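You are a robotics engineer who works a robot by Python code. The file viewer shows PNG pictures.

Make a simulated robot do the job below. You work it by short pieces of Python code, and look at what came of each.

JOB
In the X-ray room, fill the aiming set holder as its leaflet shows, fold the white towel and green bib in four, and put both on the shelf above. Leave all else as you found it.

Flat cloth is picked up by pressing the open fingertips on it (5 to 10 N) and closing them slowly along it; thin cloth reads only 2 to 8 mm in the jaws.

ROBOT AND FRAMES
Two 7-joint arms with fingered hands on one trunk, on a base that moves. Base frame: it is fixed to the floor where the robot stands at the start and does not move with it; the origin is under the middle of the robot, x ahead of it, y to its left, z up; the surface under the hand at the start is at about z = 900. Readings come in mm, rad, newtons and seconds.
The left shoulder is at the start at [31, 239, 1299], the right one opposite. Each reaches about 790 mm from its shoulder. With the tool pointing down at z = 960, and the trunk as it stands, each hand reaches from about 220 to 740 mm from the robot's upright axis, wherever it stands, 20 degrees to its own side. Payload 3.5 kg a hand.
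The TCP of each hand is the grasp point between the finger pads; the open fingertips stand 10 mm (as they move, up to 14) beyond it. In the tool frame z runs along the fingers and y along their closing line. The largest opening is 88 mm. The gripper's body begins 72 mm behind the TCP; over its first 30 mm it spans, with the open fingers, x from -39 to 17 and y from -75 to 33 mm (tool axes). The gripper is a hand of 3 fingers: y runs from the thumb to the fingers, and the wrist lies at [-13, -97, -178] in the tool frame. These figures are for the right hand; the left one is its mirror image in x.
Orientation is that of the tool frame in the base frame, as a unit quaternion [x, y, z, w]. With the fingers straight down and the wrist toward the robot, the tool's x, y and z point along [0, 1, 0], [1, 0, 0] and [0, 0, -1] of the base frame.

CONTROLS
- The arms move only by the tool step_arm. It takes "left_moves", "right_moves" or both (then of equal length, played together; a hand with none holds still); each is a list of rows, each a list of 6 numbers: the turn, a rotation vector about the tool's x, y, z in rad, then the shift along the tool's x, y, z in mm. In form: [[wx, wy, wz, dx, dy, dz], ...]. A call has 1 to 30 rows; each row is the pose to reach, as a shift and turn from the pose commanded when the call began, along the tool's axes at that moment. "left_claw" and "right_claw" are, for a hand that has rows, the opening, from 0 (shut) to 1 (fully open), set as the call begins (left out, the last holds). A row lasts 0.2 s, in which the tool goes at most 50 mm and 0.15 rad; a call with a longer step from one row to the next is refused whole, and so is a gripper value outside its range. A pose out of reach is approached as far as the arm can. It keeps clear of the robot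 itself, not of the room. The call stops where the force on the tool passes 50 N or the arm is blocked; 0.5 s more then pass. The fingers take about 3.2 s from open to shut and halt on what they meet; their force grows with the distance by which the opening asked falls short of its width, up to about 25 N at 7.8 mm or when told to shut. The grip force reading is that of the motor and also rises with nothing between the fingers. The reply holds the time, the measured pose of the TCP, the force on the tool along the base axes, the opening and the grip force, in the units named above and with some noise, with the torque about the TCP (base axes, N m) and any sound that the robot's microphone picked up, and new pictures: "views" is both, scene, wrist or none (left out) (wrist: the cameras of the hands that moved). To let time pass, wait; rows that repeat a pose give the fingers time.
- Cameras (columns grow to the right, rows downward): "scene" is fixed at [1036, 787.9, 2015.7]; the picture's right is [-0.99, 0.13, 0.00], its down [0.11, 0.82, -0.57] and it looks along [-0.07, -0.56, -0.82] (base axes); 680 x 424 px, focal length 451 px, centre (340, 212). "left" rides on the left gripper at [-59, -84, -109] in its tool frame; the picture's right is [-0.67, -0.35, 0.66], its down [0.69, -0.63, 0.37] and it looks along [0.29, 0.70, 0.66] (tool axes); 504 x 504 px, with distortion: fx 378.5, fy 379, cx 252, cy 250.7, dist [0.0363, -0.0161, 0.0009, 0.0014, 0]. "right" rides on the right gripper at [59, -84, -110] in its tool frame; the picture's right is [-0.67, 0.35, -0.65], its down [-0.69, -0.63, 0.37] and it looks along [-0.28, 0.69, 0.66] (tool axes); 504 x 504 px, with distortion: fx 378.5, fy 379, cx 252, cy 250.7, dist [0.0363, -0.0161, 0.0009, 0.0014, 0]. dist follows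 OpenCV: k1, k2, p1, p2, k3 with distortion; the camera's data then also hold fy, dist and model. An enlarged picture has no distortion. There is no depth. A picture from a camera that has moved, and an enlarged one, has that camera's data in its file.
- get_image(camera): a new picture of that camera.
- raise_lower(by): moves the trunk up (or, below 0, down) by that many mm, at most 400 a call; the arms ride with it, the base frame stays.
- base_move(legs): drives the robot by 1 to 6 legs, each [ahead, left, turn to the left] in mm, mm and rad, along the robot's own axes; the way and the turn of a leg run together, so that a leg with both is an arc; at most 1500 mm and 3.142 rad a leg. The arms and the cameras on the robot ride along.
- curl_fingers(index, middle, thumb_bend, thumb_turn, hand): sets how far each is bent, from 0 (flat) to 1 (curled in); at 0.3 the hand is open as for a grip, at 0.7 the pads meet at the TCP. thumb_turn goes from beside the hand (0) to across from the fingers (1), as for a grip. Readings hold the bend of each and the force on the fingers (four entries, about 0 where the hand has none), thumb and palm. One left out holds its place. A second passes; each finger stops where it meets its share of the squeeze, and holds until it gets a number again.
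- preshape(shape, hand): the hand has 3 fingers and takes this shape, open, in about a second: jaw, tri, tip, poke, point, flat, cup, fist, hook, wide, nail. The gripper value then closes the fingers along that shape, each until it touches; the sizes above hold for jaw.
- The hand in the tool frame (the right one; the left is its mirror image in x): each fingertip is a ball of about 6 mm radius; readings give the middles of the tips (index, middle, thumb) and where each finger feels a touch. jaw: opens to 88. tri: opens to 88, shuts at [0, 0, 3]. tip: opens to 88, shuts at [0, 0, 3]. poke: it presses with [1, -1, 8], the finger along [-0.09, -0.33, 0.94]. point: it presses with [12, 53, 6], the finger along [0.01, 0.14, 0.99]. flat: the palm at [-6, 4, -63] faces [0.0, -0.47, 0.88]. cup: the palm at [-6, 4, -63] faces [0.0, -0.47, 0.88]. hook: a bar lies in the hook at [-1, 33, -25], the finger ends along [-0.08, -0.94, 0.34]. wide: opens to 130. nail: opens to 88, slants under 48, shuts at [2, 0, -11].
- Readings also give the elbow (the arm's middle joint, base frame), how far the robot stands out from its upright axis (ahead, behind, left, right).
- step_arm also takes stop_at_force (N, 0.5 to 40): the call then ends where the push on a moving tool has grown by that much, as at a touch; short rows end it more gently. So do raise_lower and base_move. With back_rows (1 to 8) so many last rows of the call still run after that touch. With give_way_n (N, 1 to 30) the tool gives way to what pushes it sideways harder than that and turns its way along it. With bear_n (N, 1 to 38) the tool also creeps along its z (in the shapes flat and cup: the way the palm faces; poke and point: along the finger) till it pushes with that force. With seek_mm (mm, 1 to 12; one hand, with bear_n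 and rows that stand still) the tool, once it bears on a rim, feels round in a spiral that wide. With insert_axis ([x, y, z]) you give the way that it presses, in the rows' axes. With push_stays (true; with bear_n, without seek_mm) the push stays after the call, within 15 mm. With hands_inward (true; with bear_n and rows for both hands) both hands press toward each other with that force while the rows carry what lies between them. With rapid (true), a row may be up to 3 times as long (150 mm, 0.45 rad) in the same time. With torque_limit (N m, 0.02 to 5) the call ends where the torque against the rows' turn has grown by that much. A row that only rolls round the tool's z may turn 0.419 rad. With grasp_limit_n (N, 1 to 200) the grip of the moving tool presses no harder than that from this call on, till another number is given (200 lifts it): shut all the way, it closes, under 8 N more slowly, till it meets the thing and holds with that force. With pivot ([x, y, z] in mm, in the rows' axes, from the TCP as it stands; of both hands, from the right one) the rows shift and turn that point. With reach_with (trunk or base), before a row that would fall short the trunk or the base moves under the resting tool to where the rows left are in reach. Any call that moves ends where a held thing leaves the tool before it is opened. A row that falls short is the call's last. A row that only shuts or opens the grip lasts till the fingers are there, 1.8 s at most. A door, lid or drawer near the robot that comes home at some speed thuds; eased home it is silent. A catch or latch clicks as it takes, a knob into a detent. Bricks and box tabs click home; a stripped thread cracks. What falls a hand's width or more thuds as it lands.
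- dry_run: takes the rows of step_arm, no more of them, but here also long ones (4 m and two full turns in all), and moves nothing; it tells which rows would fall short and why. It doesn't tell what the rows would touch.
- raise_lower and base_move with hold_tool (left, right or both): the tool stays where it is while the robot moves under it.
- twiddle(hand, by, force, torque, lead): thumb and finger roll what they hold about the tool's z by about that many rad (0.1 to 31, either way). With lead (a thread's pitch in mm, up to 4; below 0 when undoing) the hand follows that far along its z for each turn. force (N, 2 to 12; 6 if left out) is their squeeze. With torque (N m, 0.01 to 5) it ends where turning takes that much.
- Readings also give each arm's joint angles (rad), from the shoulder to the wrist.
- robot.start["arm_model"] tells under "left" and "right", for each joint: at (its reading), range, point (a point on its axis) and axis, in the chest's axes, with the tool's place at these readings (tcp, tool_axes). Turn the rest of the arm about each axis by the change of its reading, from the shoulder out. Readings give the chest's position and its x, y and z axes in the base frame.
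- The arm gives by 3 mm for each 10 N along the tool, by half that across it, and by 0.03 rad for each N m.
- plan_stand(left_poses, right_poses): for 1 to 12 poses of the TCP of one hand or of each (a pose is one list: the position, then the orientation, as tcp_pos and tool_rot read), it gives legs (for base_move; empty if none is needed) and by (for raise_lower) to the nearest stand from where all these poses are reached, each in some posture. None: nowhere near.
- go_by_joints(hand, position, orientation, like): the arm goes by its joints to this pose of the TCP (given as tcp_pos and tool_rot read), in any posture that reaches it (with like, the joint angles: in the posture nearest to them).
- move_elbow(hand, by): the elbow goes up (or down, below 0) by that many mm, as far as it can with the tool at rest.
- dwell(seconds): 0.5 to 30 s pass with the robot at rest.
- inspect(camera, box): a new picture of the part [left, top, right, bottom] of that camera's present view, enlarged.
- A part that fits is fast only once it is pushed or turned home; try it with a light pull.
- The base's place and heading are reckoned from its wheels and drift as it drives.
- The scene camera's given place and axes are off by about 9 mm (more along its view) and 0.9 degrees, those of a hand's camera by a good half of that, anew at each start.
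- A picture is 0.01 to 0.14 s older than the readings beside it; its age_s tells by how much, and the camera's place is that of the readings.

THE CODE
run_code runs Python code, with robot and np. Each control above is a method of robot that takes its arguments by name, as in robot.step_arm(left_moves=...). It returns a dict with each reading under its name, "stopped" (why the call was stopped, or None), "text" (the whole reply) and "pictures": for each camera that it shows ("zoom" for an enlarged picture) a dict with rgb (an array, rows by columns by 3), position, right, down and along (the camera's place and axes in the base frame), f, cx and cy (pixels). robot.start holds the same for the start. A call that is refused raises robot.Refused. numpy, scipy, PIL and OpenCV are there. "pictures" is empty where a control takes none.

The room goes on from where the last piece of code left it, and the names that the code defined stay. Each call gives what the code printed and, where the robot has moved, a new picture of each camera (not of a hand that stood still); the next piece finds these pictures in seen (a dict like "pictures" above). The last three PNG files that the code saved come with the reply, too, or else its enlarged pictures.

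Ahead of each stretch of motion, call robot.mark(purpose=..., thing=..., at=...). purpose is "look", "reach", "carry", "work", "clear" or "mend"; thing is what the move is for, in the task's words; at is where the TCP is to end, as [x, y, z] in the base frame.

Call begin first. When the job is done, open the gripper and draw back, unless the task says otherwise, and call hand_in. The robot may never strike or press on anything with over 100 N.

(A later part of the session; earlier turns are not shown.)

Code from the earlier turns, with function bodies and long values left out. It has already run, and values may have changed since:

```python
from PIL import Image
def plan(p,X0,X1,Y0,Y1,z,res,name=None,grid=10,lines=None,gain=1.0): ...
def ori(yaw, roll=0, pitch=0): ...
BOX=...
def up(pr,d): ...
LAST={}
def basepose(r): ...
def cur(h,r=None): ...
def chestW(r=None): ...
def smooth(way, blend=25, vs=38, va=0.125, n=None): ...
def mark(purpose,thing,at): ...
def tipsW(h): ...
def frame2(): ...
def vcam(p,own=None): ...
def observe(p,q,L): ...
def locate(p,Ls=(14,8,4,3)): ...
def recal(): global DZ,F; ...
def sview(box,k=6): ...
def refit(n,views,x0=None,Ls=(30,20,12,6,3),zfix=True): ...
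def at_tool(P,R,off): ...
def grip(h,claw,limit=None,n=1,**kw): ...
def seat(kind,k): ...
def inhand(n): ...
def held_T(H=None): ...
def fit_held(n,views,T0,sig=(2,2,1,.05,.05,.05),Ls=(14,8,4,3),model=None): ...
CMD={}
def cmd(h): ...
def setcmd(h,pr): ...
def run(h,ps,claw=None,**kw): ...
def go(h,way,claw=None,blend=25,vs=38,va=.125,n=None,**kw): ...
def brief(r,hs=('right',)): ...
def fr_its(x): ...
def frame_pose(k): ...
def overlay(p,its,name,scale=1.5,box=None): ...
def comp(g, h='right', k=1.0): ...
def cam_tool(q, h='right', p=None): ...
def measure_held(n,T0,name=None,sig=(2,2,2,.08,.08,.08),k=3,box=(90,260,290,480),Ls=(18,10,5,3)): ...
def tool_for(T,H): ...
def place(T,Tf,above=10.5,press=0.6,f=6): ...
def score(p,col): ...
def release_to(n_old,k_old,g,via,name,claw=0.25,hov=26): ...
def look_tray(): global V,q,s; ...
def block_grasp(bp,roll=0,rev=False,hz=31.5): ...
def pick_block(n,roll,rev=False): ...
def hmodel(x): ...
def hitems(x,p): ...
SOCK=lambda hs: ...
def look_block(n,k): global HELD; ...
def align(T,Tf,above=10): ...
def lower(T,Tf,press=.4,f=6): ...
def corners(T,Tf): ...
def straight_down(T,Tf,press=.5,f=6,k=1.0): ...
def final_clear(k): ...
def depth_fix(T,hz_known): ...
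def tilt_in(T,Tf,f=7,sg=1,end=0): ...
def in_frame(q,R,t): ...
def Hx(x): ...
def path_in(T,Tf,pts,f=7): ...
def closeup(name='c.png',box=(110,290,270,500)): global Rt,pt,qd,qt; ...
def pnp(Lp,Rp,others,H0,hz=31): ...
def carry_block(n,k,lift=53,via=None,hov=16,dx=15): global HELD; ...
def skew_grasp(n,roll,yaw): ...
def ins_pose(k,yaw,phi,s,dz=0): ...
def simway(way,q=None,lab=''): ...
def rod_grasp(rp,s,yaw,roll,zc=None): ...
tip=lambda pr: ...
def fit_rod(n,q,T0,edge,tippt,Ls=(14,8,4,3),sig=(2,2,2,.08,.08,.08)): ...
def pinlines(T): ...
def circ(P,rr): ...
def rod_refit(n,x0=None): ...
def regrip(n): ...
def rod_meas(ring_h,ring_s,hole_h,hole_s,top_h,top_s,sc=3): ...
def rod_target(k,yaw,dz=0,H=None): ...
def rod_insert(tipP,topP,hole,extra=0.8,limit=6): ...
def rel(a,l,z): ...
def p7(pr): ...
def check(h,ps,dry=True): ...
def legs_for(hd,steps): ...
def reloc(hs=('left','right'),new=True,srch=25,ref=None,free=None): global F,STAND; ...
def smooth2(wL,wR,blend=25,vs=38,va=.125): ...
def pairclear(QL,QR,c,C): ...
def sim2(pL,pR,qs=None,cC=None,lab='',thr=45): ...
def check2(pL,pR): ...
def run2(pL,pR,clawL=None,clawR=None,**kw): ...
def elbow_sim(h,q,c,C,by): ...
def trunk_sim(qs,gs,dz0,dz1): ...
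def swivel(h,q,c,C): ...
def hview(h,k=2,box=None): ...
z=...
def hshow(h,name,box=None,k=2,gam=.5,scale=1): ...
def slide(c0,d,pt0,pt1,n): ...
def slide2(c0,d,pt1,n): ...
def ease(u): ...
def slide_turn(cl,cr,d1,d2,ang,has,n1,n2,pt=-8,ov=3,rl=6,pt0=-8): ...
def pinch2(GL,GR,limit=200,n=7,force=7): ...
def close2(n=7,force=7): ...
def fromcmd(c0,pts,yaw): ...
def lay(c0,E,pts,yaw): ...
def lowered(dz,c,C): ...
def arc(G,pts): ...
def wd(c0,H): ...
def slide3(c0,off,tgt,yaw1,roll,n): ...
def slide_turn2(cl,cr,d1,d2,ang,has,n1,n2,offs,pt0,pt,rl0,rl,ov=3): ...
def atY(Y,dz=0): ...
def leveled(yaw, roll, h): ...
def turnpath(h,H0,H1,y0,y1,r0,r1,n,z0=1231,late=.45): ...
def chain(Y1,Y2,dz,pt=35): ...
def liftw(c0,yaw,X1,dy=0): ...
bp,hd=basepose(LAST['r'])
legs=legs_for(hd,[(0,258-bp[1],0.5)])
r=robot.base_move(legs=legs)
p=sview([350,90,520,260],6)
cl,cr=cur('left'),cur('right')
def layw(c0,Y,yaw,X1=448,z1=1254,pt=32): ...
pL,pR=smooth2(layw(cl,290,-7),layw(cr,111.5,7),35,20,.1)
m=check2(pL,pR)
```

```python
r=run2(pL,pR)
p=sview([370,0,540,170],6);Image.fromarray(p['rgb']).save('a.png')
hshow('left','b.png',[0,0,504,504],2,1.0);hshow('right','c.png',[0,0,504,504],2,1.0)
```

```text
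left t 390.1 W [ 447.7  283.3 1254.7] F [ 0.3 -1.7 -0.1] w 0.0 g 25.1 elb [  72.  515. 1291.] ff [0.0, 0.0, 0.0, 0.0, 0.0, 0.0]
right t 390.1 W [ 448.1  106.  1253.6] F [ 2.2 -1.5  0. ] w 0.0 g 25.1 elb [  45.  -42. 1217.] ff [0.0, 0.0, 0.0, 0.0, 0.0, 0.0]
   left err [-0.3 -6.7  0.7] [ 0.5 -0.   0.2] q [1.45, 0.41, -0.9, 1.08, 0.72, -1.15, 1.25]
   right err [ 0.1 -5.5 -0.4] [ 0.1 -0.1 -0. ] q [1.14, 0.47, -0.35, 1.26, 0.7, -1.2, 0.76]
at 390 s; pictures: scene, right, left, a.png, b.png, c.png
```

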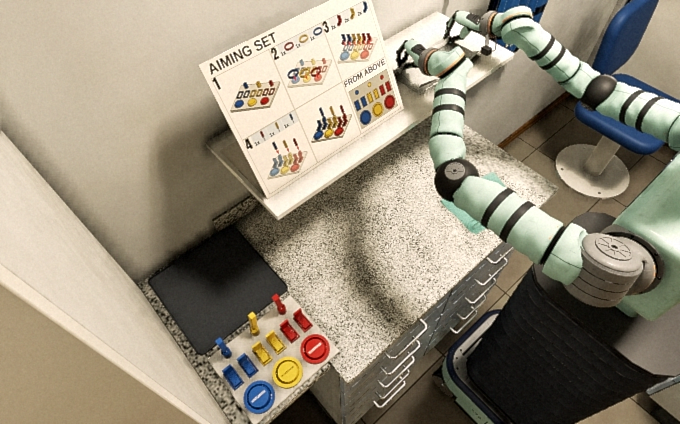

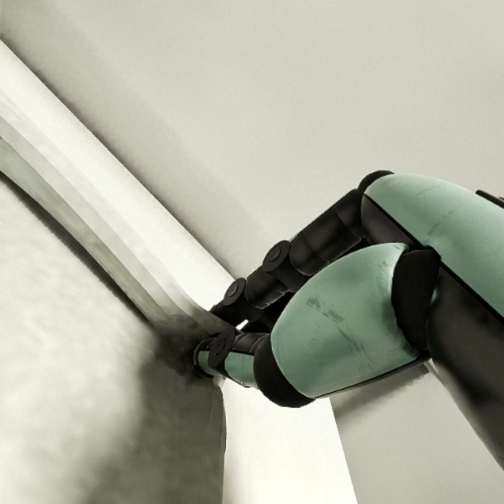

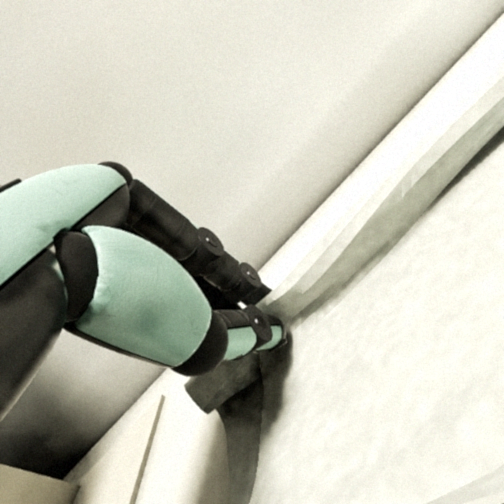

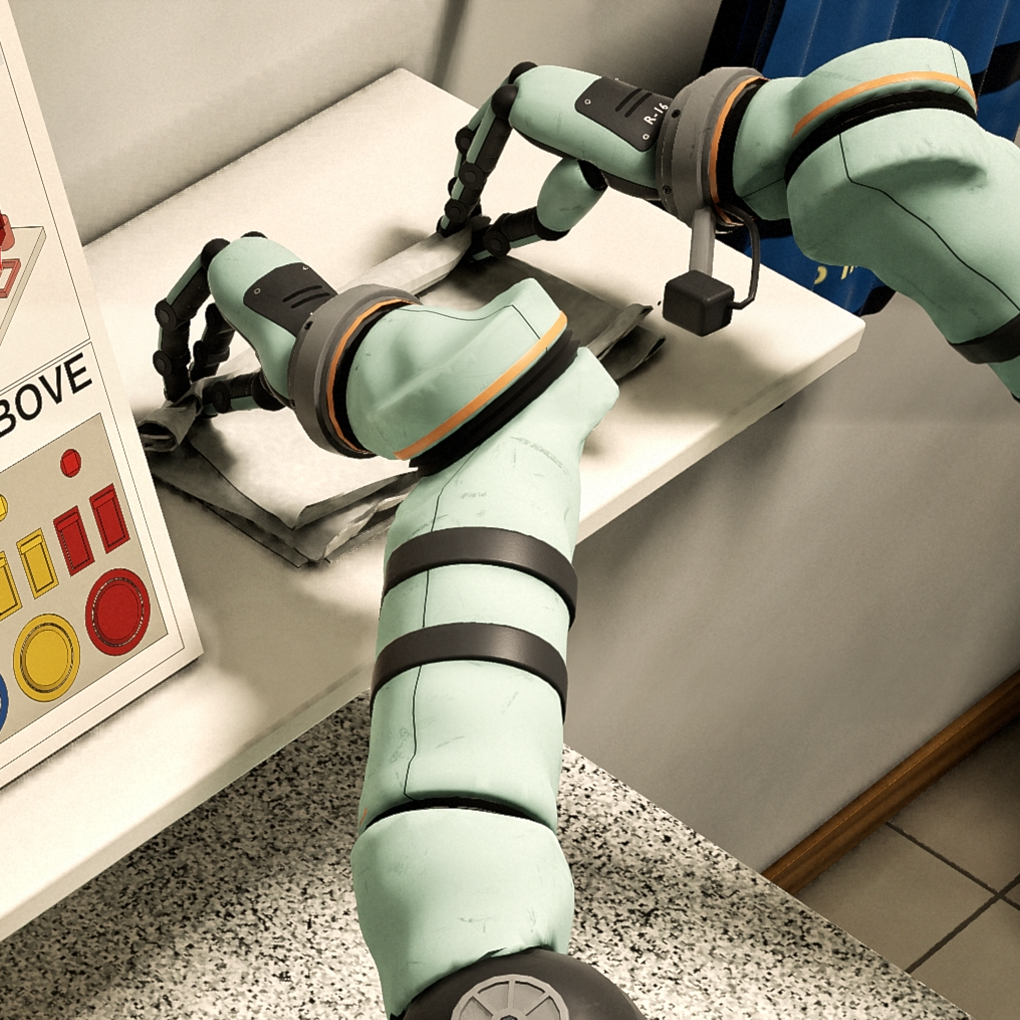

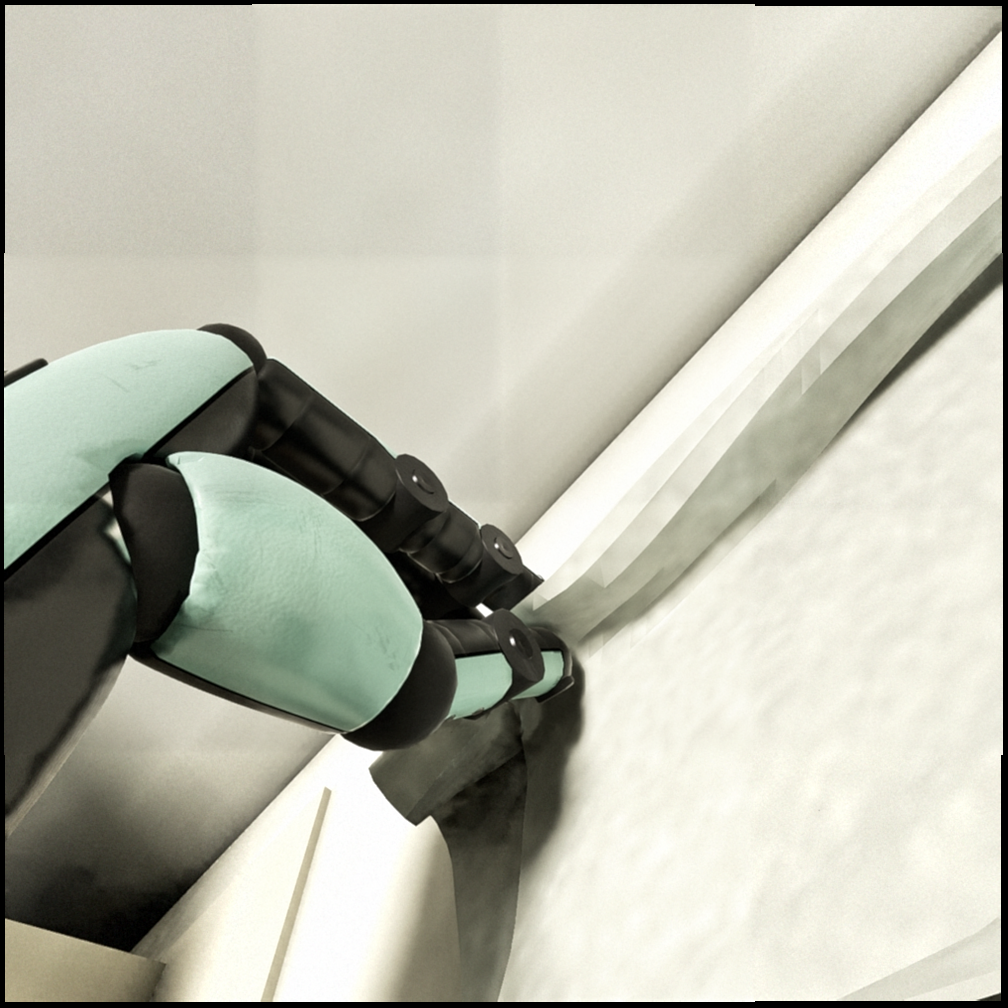

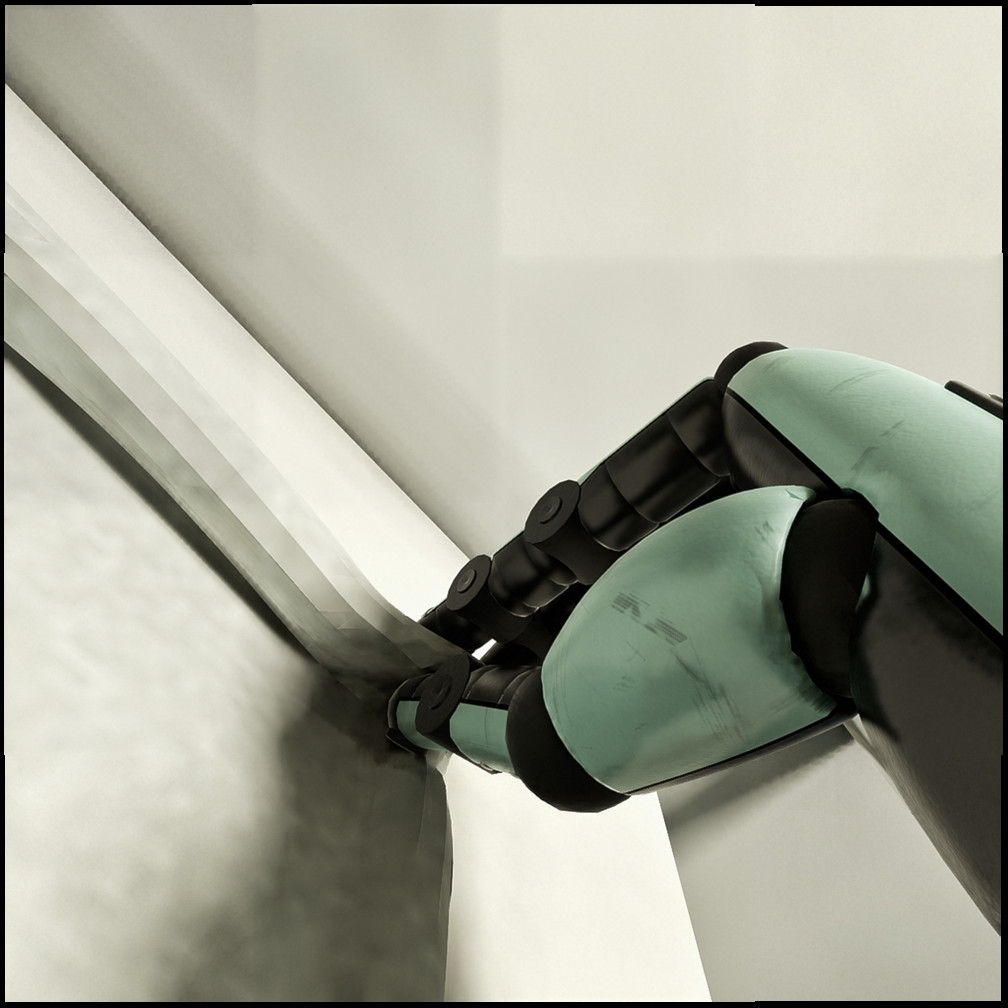

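```python
CMD.clear()
cl,cr=cur('left'),cur('right')
pL=[(cl[0]+[dx,0,dz],ori(-7,0,pt)) for dx,dz,pt in((2,-2,30),(6,-4,28),(11,-5,27),(16,-5,27),(20,-5,27),(22,-5,27))]
pR=[(cr[0]+[dx,0,dz+1],ori(7,0,pt)) for dx,dz,pt in((2,-2,30),(6,-4,28),(11,-5,27),(16,-5,27),(20,-5,27),(22,-5,27))]
m=check2(pL,pR);print(m)
if m>15:
    mark('clear','white towel',pL[-1][0])
    r=run2(pL,pR,.33,.33);print(tipsW('left'),tipsW('right'))
    p=sview([370,0,540,170],6);Image.fromarray(p['rgb']).save('a.png')
    hshow('left','b.png',[0,0,504,504],2,.8);hshow('right','c.png',[0,0,504,504],2,.8)
```

```text
left err 0.3 {'shelf': (34, 9, 0), 'leaflet': (25, 3, 5)} margins [1.42 0.72 1.67 0.74 2.02 1.73 1.8 ] elbow [  75.  479. 1310.]
 right err 0.3 {'shelf': (34, 9, 5)} margins [1.7  0.84 2.2  0.97 2.09 1.63 2.26] elbow [  61.  -21. 1248.]
 pair 37
dry: ['every row is in reach']
25
left t 391.8 W [ 469.3  282.7 1251.3] F [ 0.1 -0.3  1.3] w 30.4 g 0.1 elb [  73.  480. 1310.] ff [0.1, 0.1, 0.0, 0.0, 0.1, 0.1]
right t 391.8 W [ 469.5  106.  1251.4] F [ 0.5 -1.8  3.2] w 31.3 g 0.0 elb [  58.  -21. 1249.] ff [0.0, 0.0, 0.1, 0.0, 0.1, 0.1]
   left err [-0.4 -0.6  1.6] [-0.   0.1 -0.2] q [1.54, 0.32, -0.89, 0.78, 0.85, -1.04, 1.05]
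   right err [-0.6  0.   1.8] [0.2 0.1 0. ] q [1.26, 0.44, -0.36, 1.01, 0.78, -1.18, 0.66]
[[ 488.9  275.3 1257.9]
 [ 490.2  288.8 1257.5]
 [ 450.9  284.8 1240.4]] [[ 488.5  113.7 1257.8]
 [ 489.7  100.2 1257.8]
 [ 452.2  104.  1240. ]]
at 392 s; pictures: scene, right, left, a.png, b.png, c.png
```

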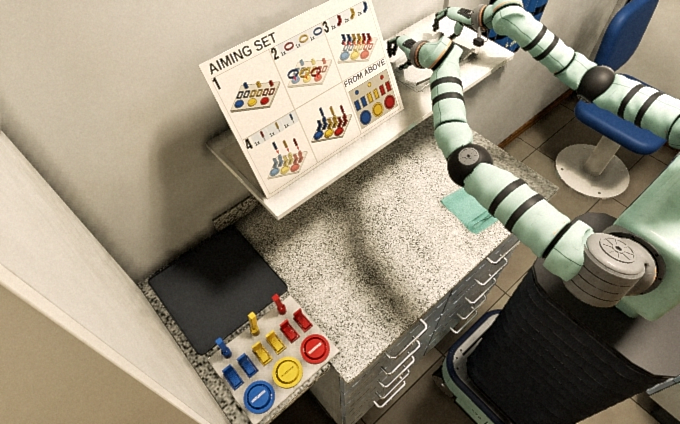

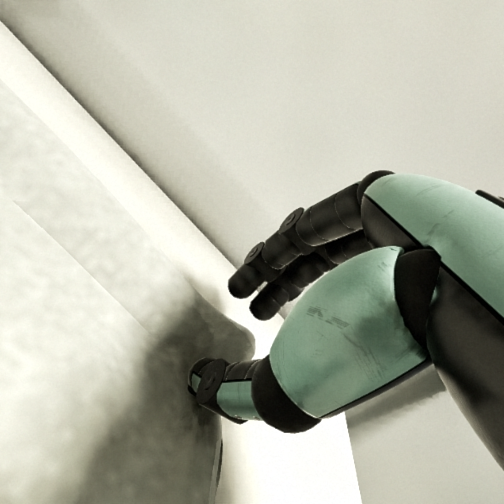

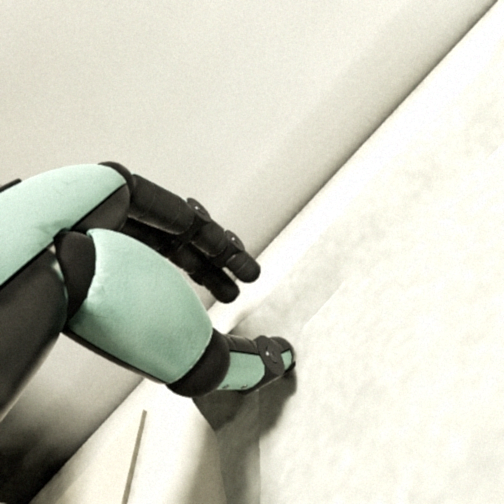

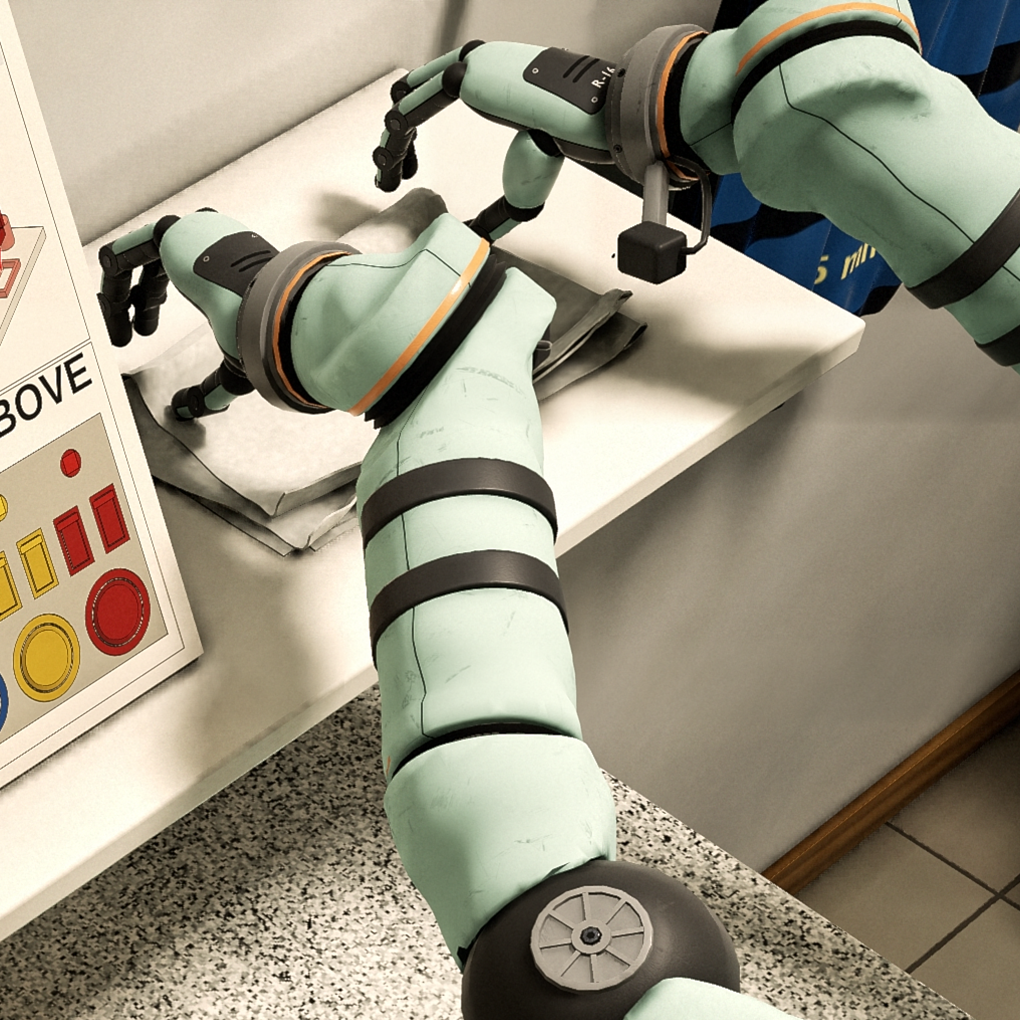

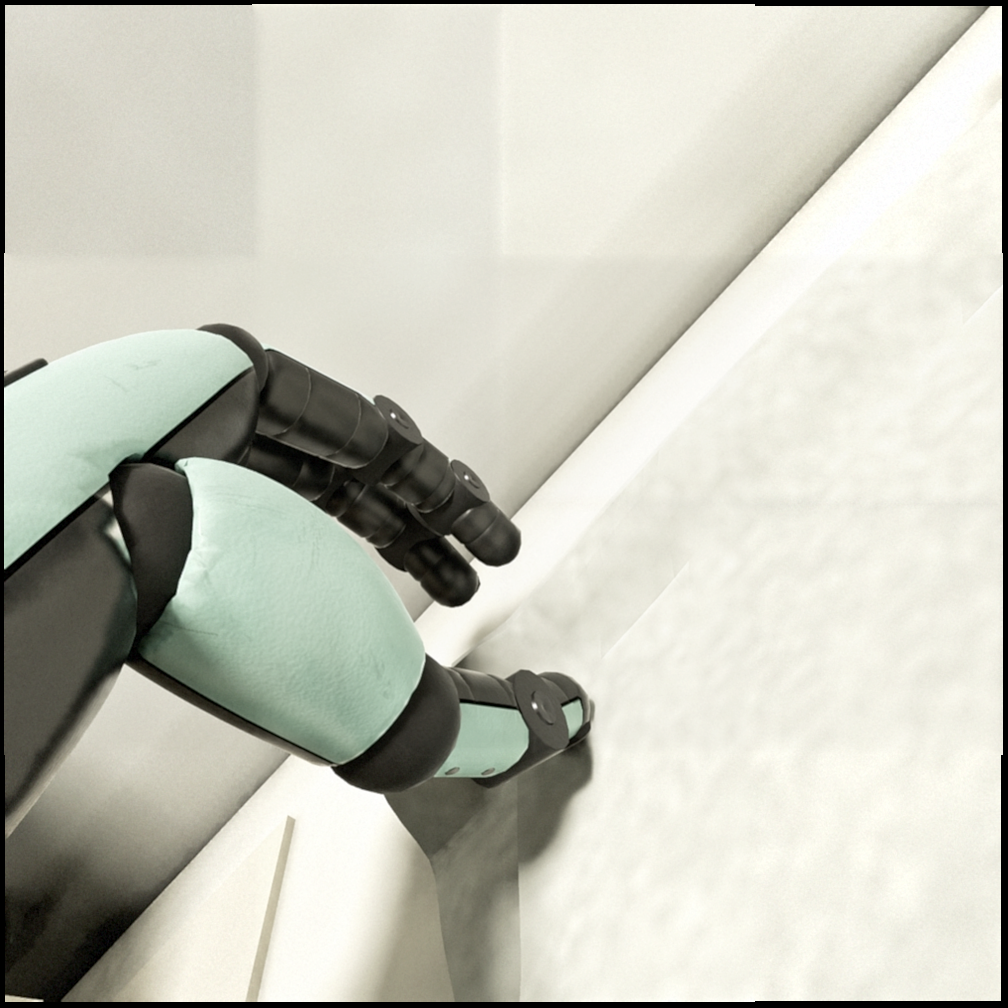

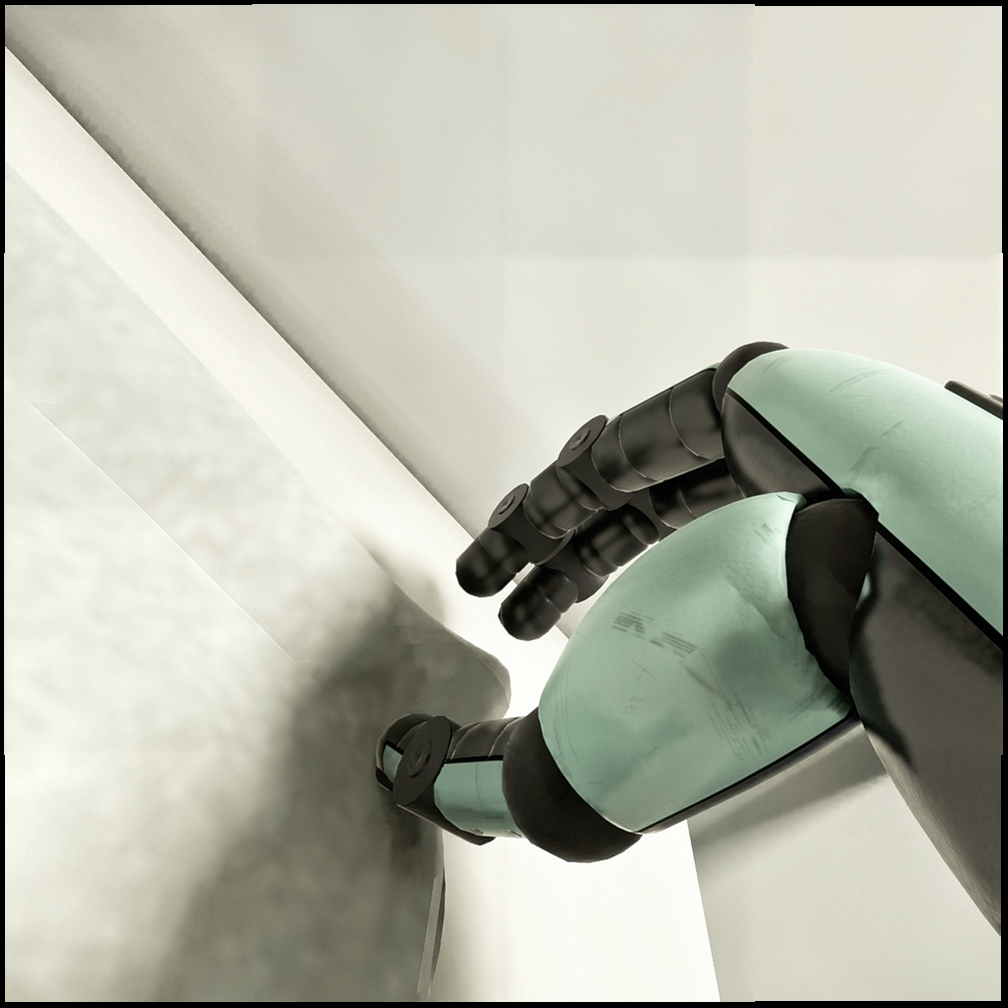

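```python
CMD.clear()
BOX['towel']=([335,85,1229],[492,332,1246]);BOX['shelf']=([289,0,1207],[600,822,1231])
def leveled2(yaw,roll,h,op=56):
    s=1 if h=='right' else -1;a=op/2+6
    T=np.array([[5*s,a-1,2.5],[-9*s,a,3],[0,-a,2.]])
    best=min(np.arange(-8,8,.1),key=lambda pt:abs((T@ori(yaw,roll,pt).T)[:2,2].min()-(ori(yaw,roll,pt)@T[2])[2]))
    R=ori(yaw,roll,best);return R,-(T@R.T)[:,2].min()+6
cl,cr=cur('left'),cur('right')
R0,dz0=leveled2(-20,15,'right');print(dz0)
G0=(np.array([405,262,1234+dz0]),R0)
wL=[cl,(cl[0]+[-8,0,40],ori(-7,0,30)),(np.array([330,305,1300.]),ori(-10,0,32)),(np.array([215,335,1280.]),ori(-12,0,26)),(np.array([190,330,1130.]),ori(-16,0,10)),(np.array([182,300,985.]),ori(-22,0,2))]
wR=[cr,(cr[0]+[-8,0,40],ori(7,0,28)),(np.array([425,120,1296.]),ori(4,3,20)),(np.array([408,220,1290.]),ori(-12,11,8)),up(G0,32)]
pL,pR=smooth2(wL,wR,30,32,.11)
print(len(pL),check2(pL,pR))
```

```text
9.59092457386977
 left err 0.2 {'shelf': (43, 9, 0), 'leaflet': (27, 3, 0), 'towel': (28, 9, 0)} margins [1.42 0.73 1.51 0.37 1.6  0.91 1.24] elbow [  -4.  621. 1142.]
 right err 0.2 {'shelf': (38, 9, 0), 'towel': (23, 9, 0), 'leaflet': (41, 4, 19)} margins [1.35 0.49 2.21 0.62 1.97 1.08 1.49] elbow [  60.  109. 1325.]
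 pair 37
dry: ['every row is in reach']
20 23
at 392 s; pictures: scene
```

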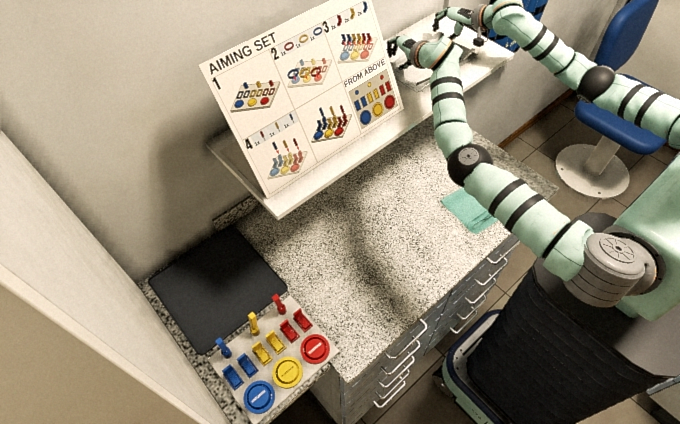

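```python
mark('reach','white towel',G0[0])
r=run2(pL,pR)
p=sview([370,0,540,170],6);Image.fromarray(p['rgb']).save('a.png')
plan(p,270,600,-20,420,1234,0.4,'b.png',grid=20)
pr=hview('right',3);plan(pr,270,600,-20,420,1234,0.4,'c.png',grid=20,gain=.7)
```

```text
left t 396.9 W [183.  300.9 982.7] F [ 0.4  0.2 -0.5] w 30.1 g 0.0 elb [  -3.  624. 1146.] ff [0.0, 0.1, 0.0, 0.0, 0.0, 0.1]
right t 396.9 W [ 405.5  261.7 1274.2] F [ 1.  -2.2  0.3] w 28.7 g 0.1 elb [  60.  108. 1317.] ff [0.0, 0.1, 0.0, 0.0, 0.0, 0.0]
   left err [ 1.   0.9 -2.3] [-0.4 -0.1  0.1] q [0.87, 0.62, -1.08, 1.92, 0.91, -1.51, 1.45]
   right err [ 0.5 -0.3 -1.4] [-0.  -0.4  0.2] q [1.59, 0.09, -0.27, 0.71, 0.78, -1.78, 1.52]
at 397 s; pictures: scene, right, left, a.png, b.png, c.png
```

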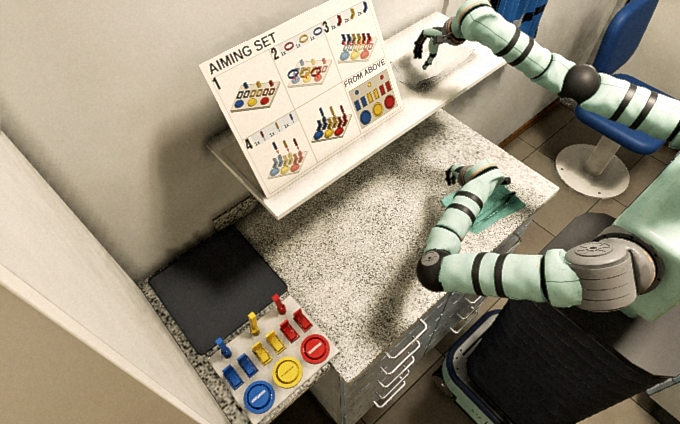

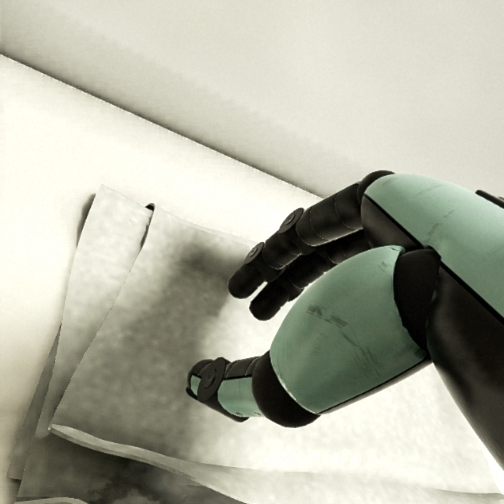

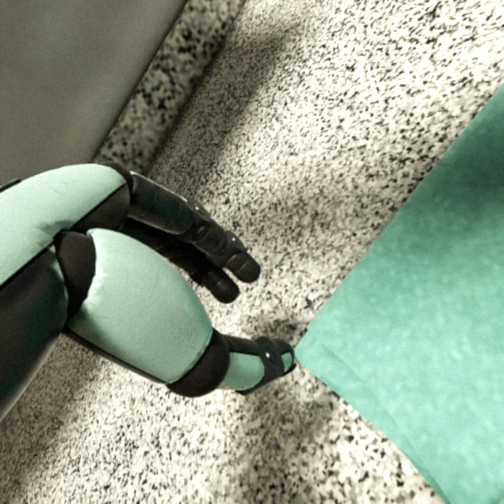

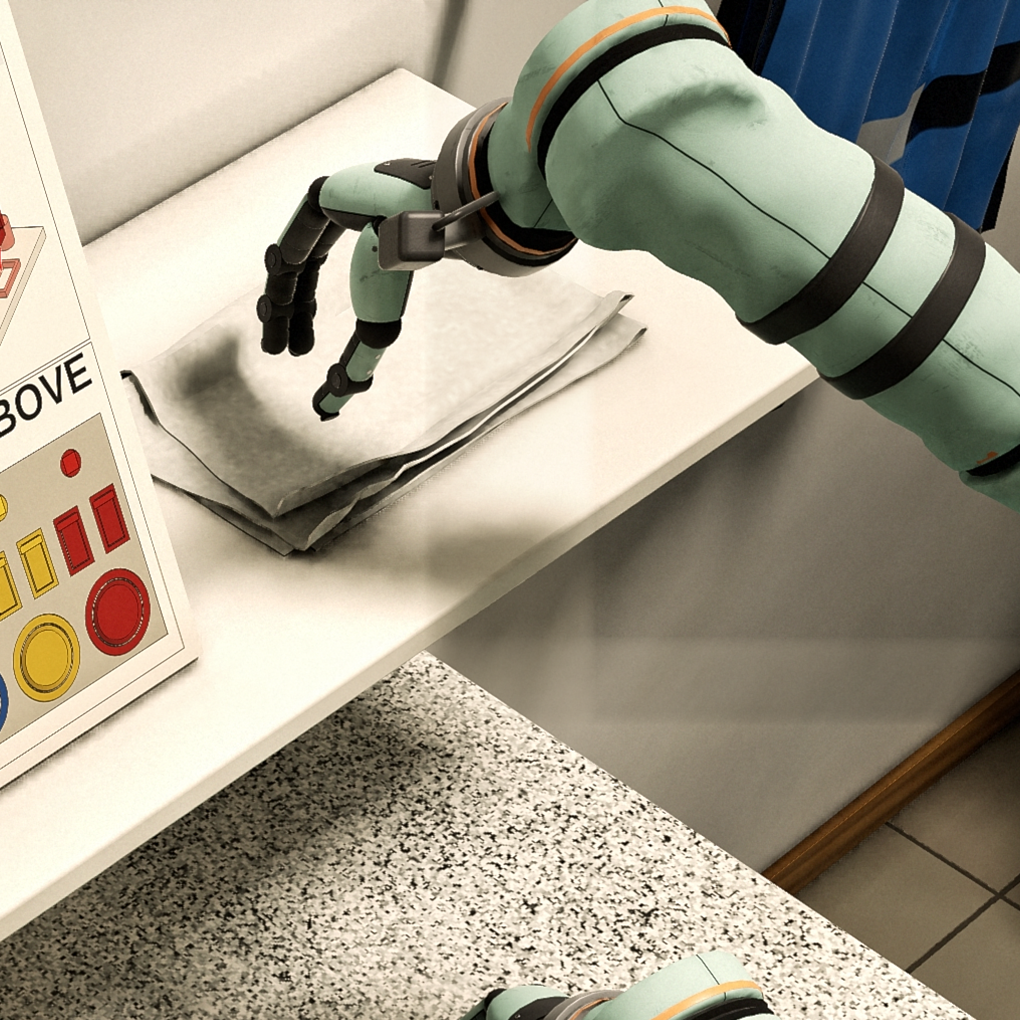

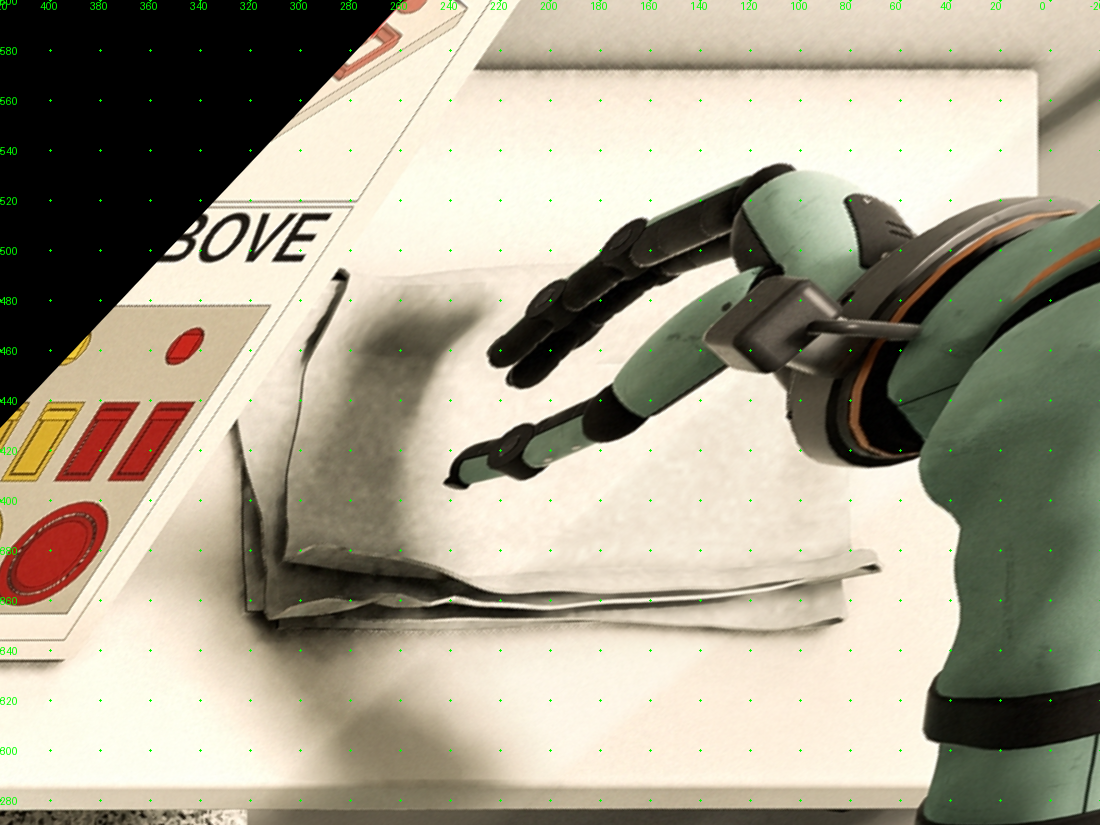

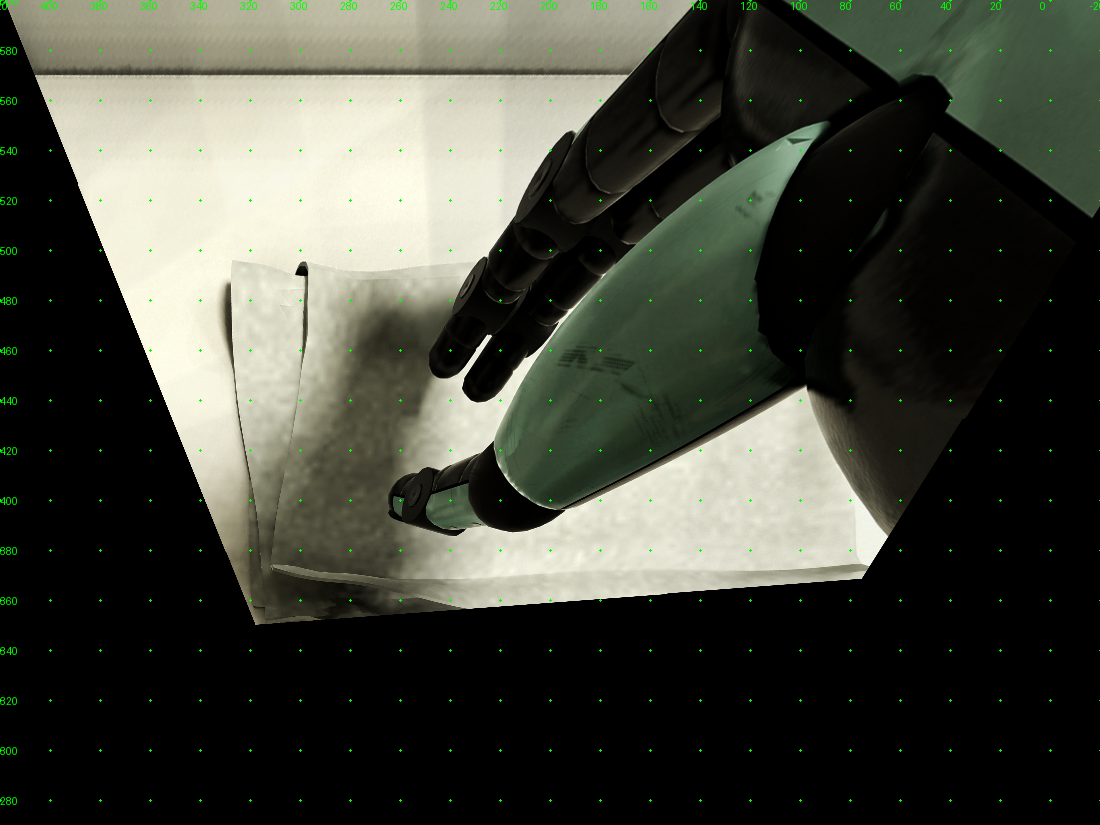

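```python
R0,dz0=leveled2(-20,15,'right',52)
G0=(np.array([418,258,1233+dz0]),R0)
def turnpath2(H0,n=20,op=52):
    out=[]
    for k in range(1,n+1):
        v=ease(k/n);R,dz=leveled2(-20+90*v,15-30*v,'right',op)
        ux=ease(min(1,k/n/.62));uy=ease(max(0,(k/n-.42)/.58))
        out.append((np.array([H0[0]+(368-H0[0])*ux,H0[1]+(303-H0[1])*uy,H0[2]+dz-dz0]),R))
    return out
ps=smooth([cmd('right'),up(G0,20),up(G0,4)],8,9,.1)
m=check('right',ps+turnpath2(G0[0]));print(len(ps),m)
if m>10:
    r=run('right',ps,52/88)
    r=robot.step_arm(right_moves=z*5,bear_n=10,push_stays=True);brief(r,('right',));CMD.pop('right',None);print(tipsW('right'))
```

```text
sim err 0.3 {'leaflet': (41, 4, 0), 'towel': (29, 9, 6), 'shelf': (44, 9, 6)} q [ 1.55  0.1  -0.21  0.66  1.31 -1.64 -0.27] q4 0.58 0.83
dry: every row is in reach
6 29
right t 398.4 W [ 418.9  258.2 1245. ] F [ 0.6 -2.   0. ] w 51.7 g 0.1 elb [  60.  108. 1312.] ff [0.0, 0.0, 0.0, 0.0, 0.0, 0.0]
   err [ 0.9  0.2 -1.6] [-0.  -0.1  0.2] q [1.57, 0.08, -0.3, 0.63, 0.74, -1.65, 1.46]
right t 399.6 W [ 418.3  258.3 1242.9] F [ 1.2 -3.6  9.5] w 49.5 g 0.1 elb [  60.  109. 1312.] ff [0.1, 0.1, 0.0, 0.0, 0.0, 0.0]
[[ 449.5  252.9 1243.2]
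 [ 445.3  239.3 1238.6]
 [ 387.5  270.5 1239.1]]
at 400 s; pictures: scene, right
```

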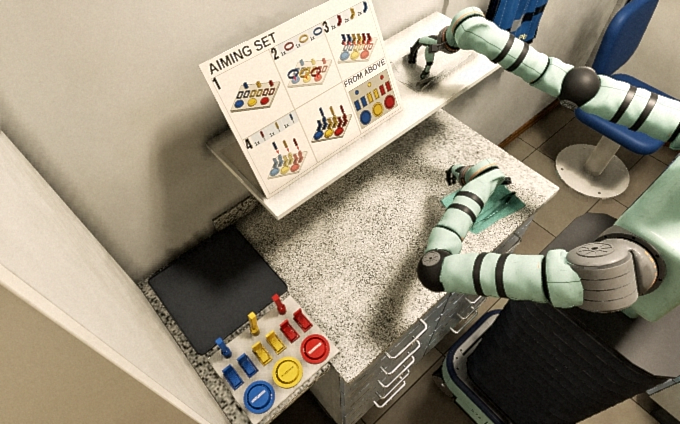

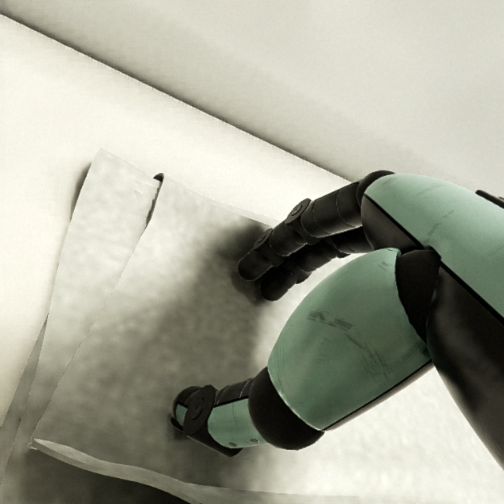

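```python
c0=cur('right')
ps=turnpath2(c0[0],22);ps+=[ps[-1]]
m=check('right',ps);print(m)
if m>10:
    mark('carry','white towel',ps[-1][0])
    r=run('right',ps,None,bear_n=10);CMD.pop('right',None);print(tipsW('right'))
    p=sview([370,0,540,170],6);Image.fromarray(p['rgb']).save('a.png')
    plan(p,270,600,-20,420,1234,0.4,'b.png',grid=20)
    pr=hview('right',3);plan(pr,270,600,-20,420,1234,0.4,'c.png',grid=20,gain=.7)
```

```text
sim err 0.4 {'shelf': (44, 9, 0), 'leaflet': (45, 4, 0), 'towel': (29, 9, 0)} q [ 1.56  0.09 -0.21  0.63  1.31 -1.63 -0.28] q4 0.6 0.81
dry: every row is in reach
29
right t 404.6 W [ 367.5  303.  1242. ] F [ 0.9 -5.4 11.5] w 34.3 g 0.5 elb [  61.  101. 1305.] ff [0.0, 0.0, 0.0, 0.0, 0.0, 0.0]
   err [-0.5  0.  -0.1] [-0.2 -0.4 -0.5] q [1.54, 0.09, -0.2, 0.67, 1.29, -1.65, -0.26]
[[ 371.1  325.9 1237.9]
 [ 383.9  320.8 1242.2]
 [ 361.3  279.  1238.3]]
at 405 s; pictures: scene, right, a.png, b.png, c.png
```

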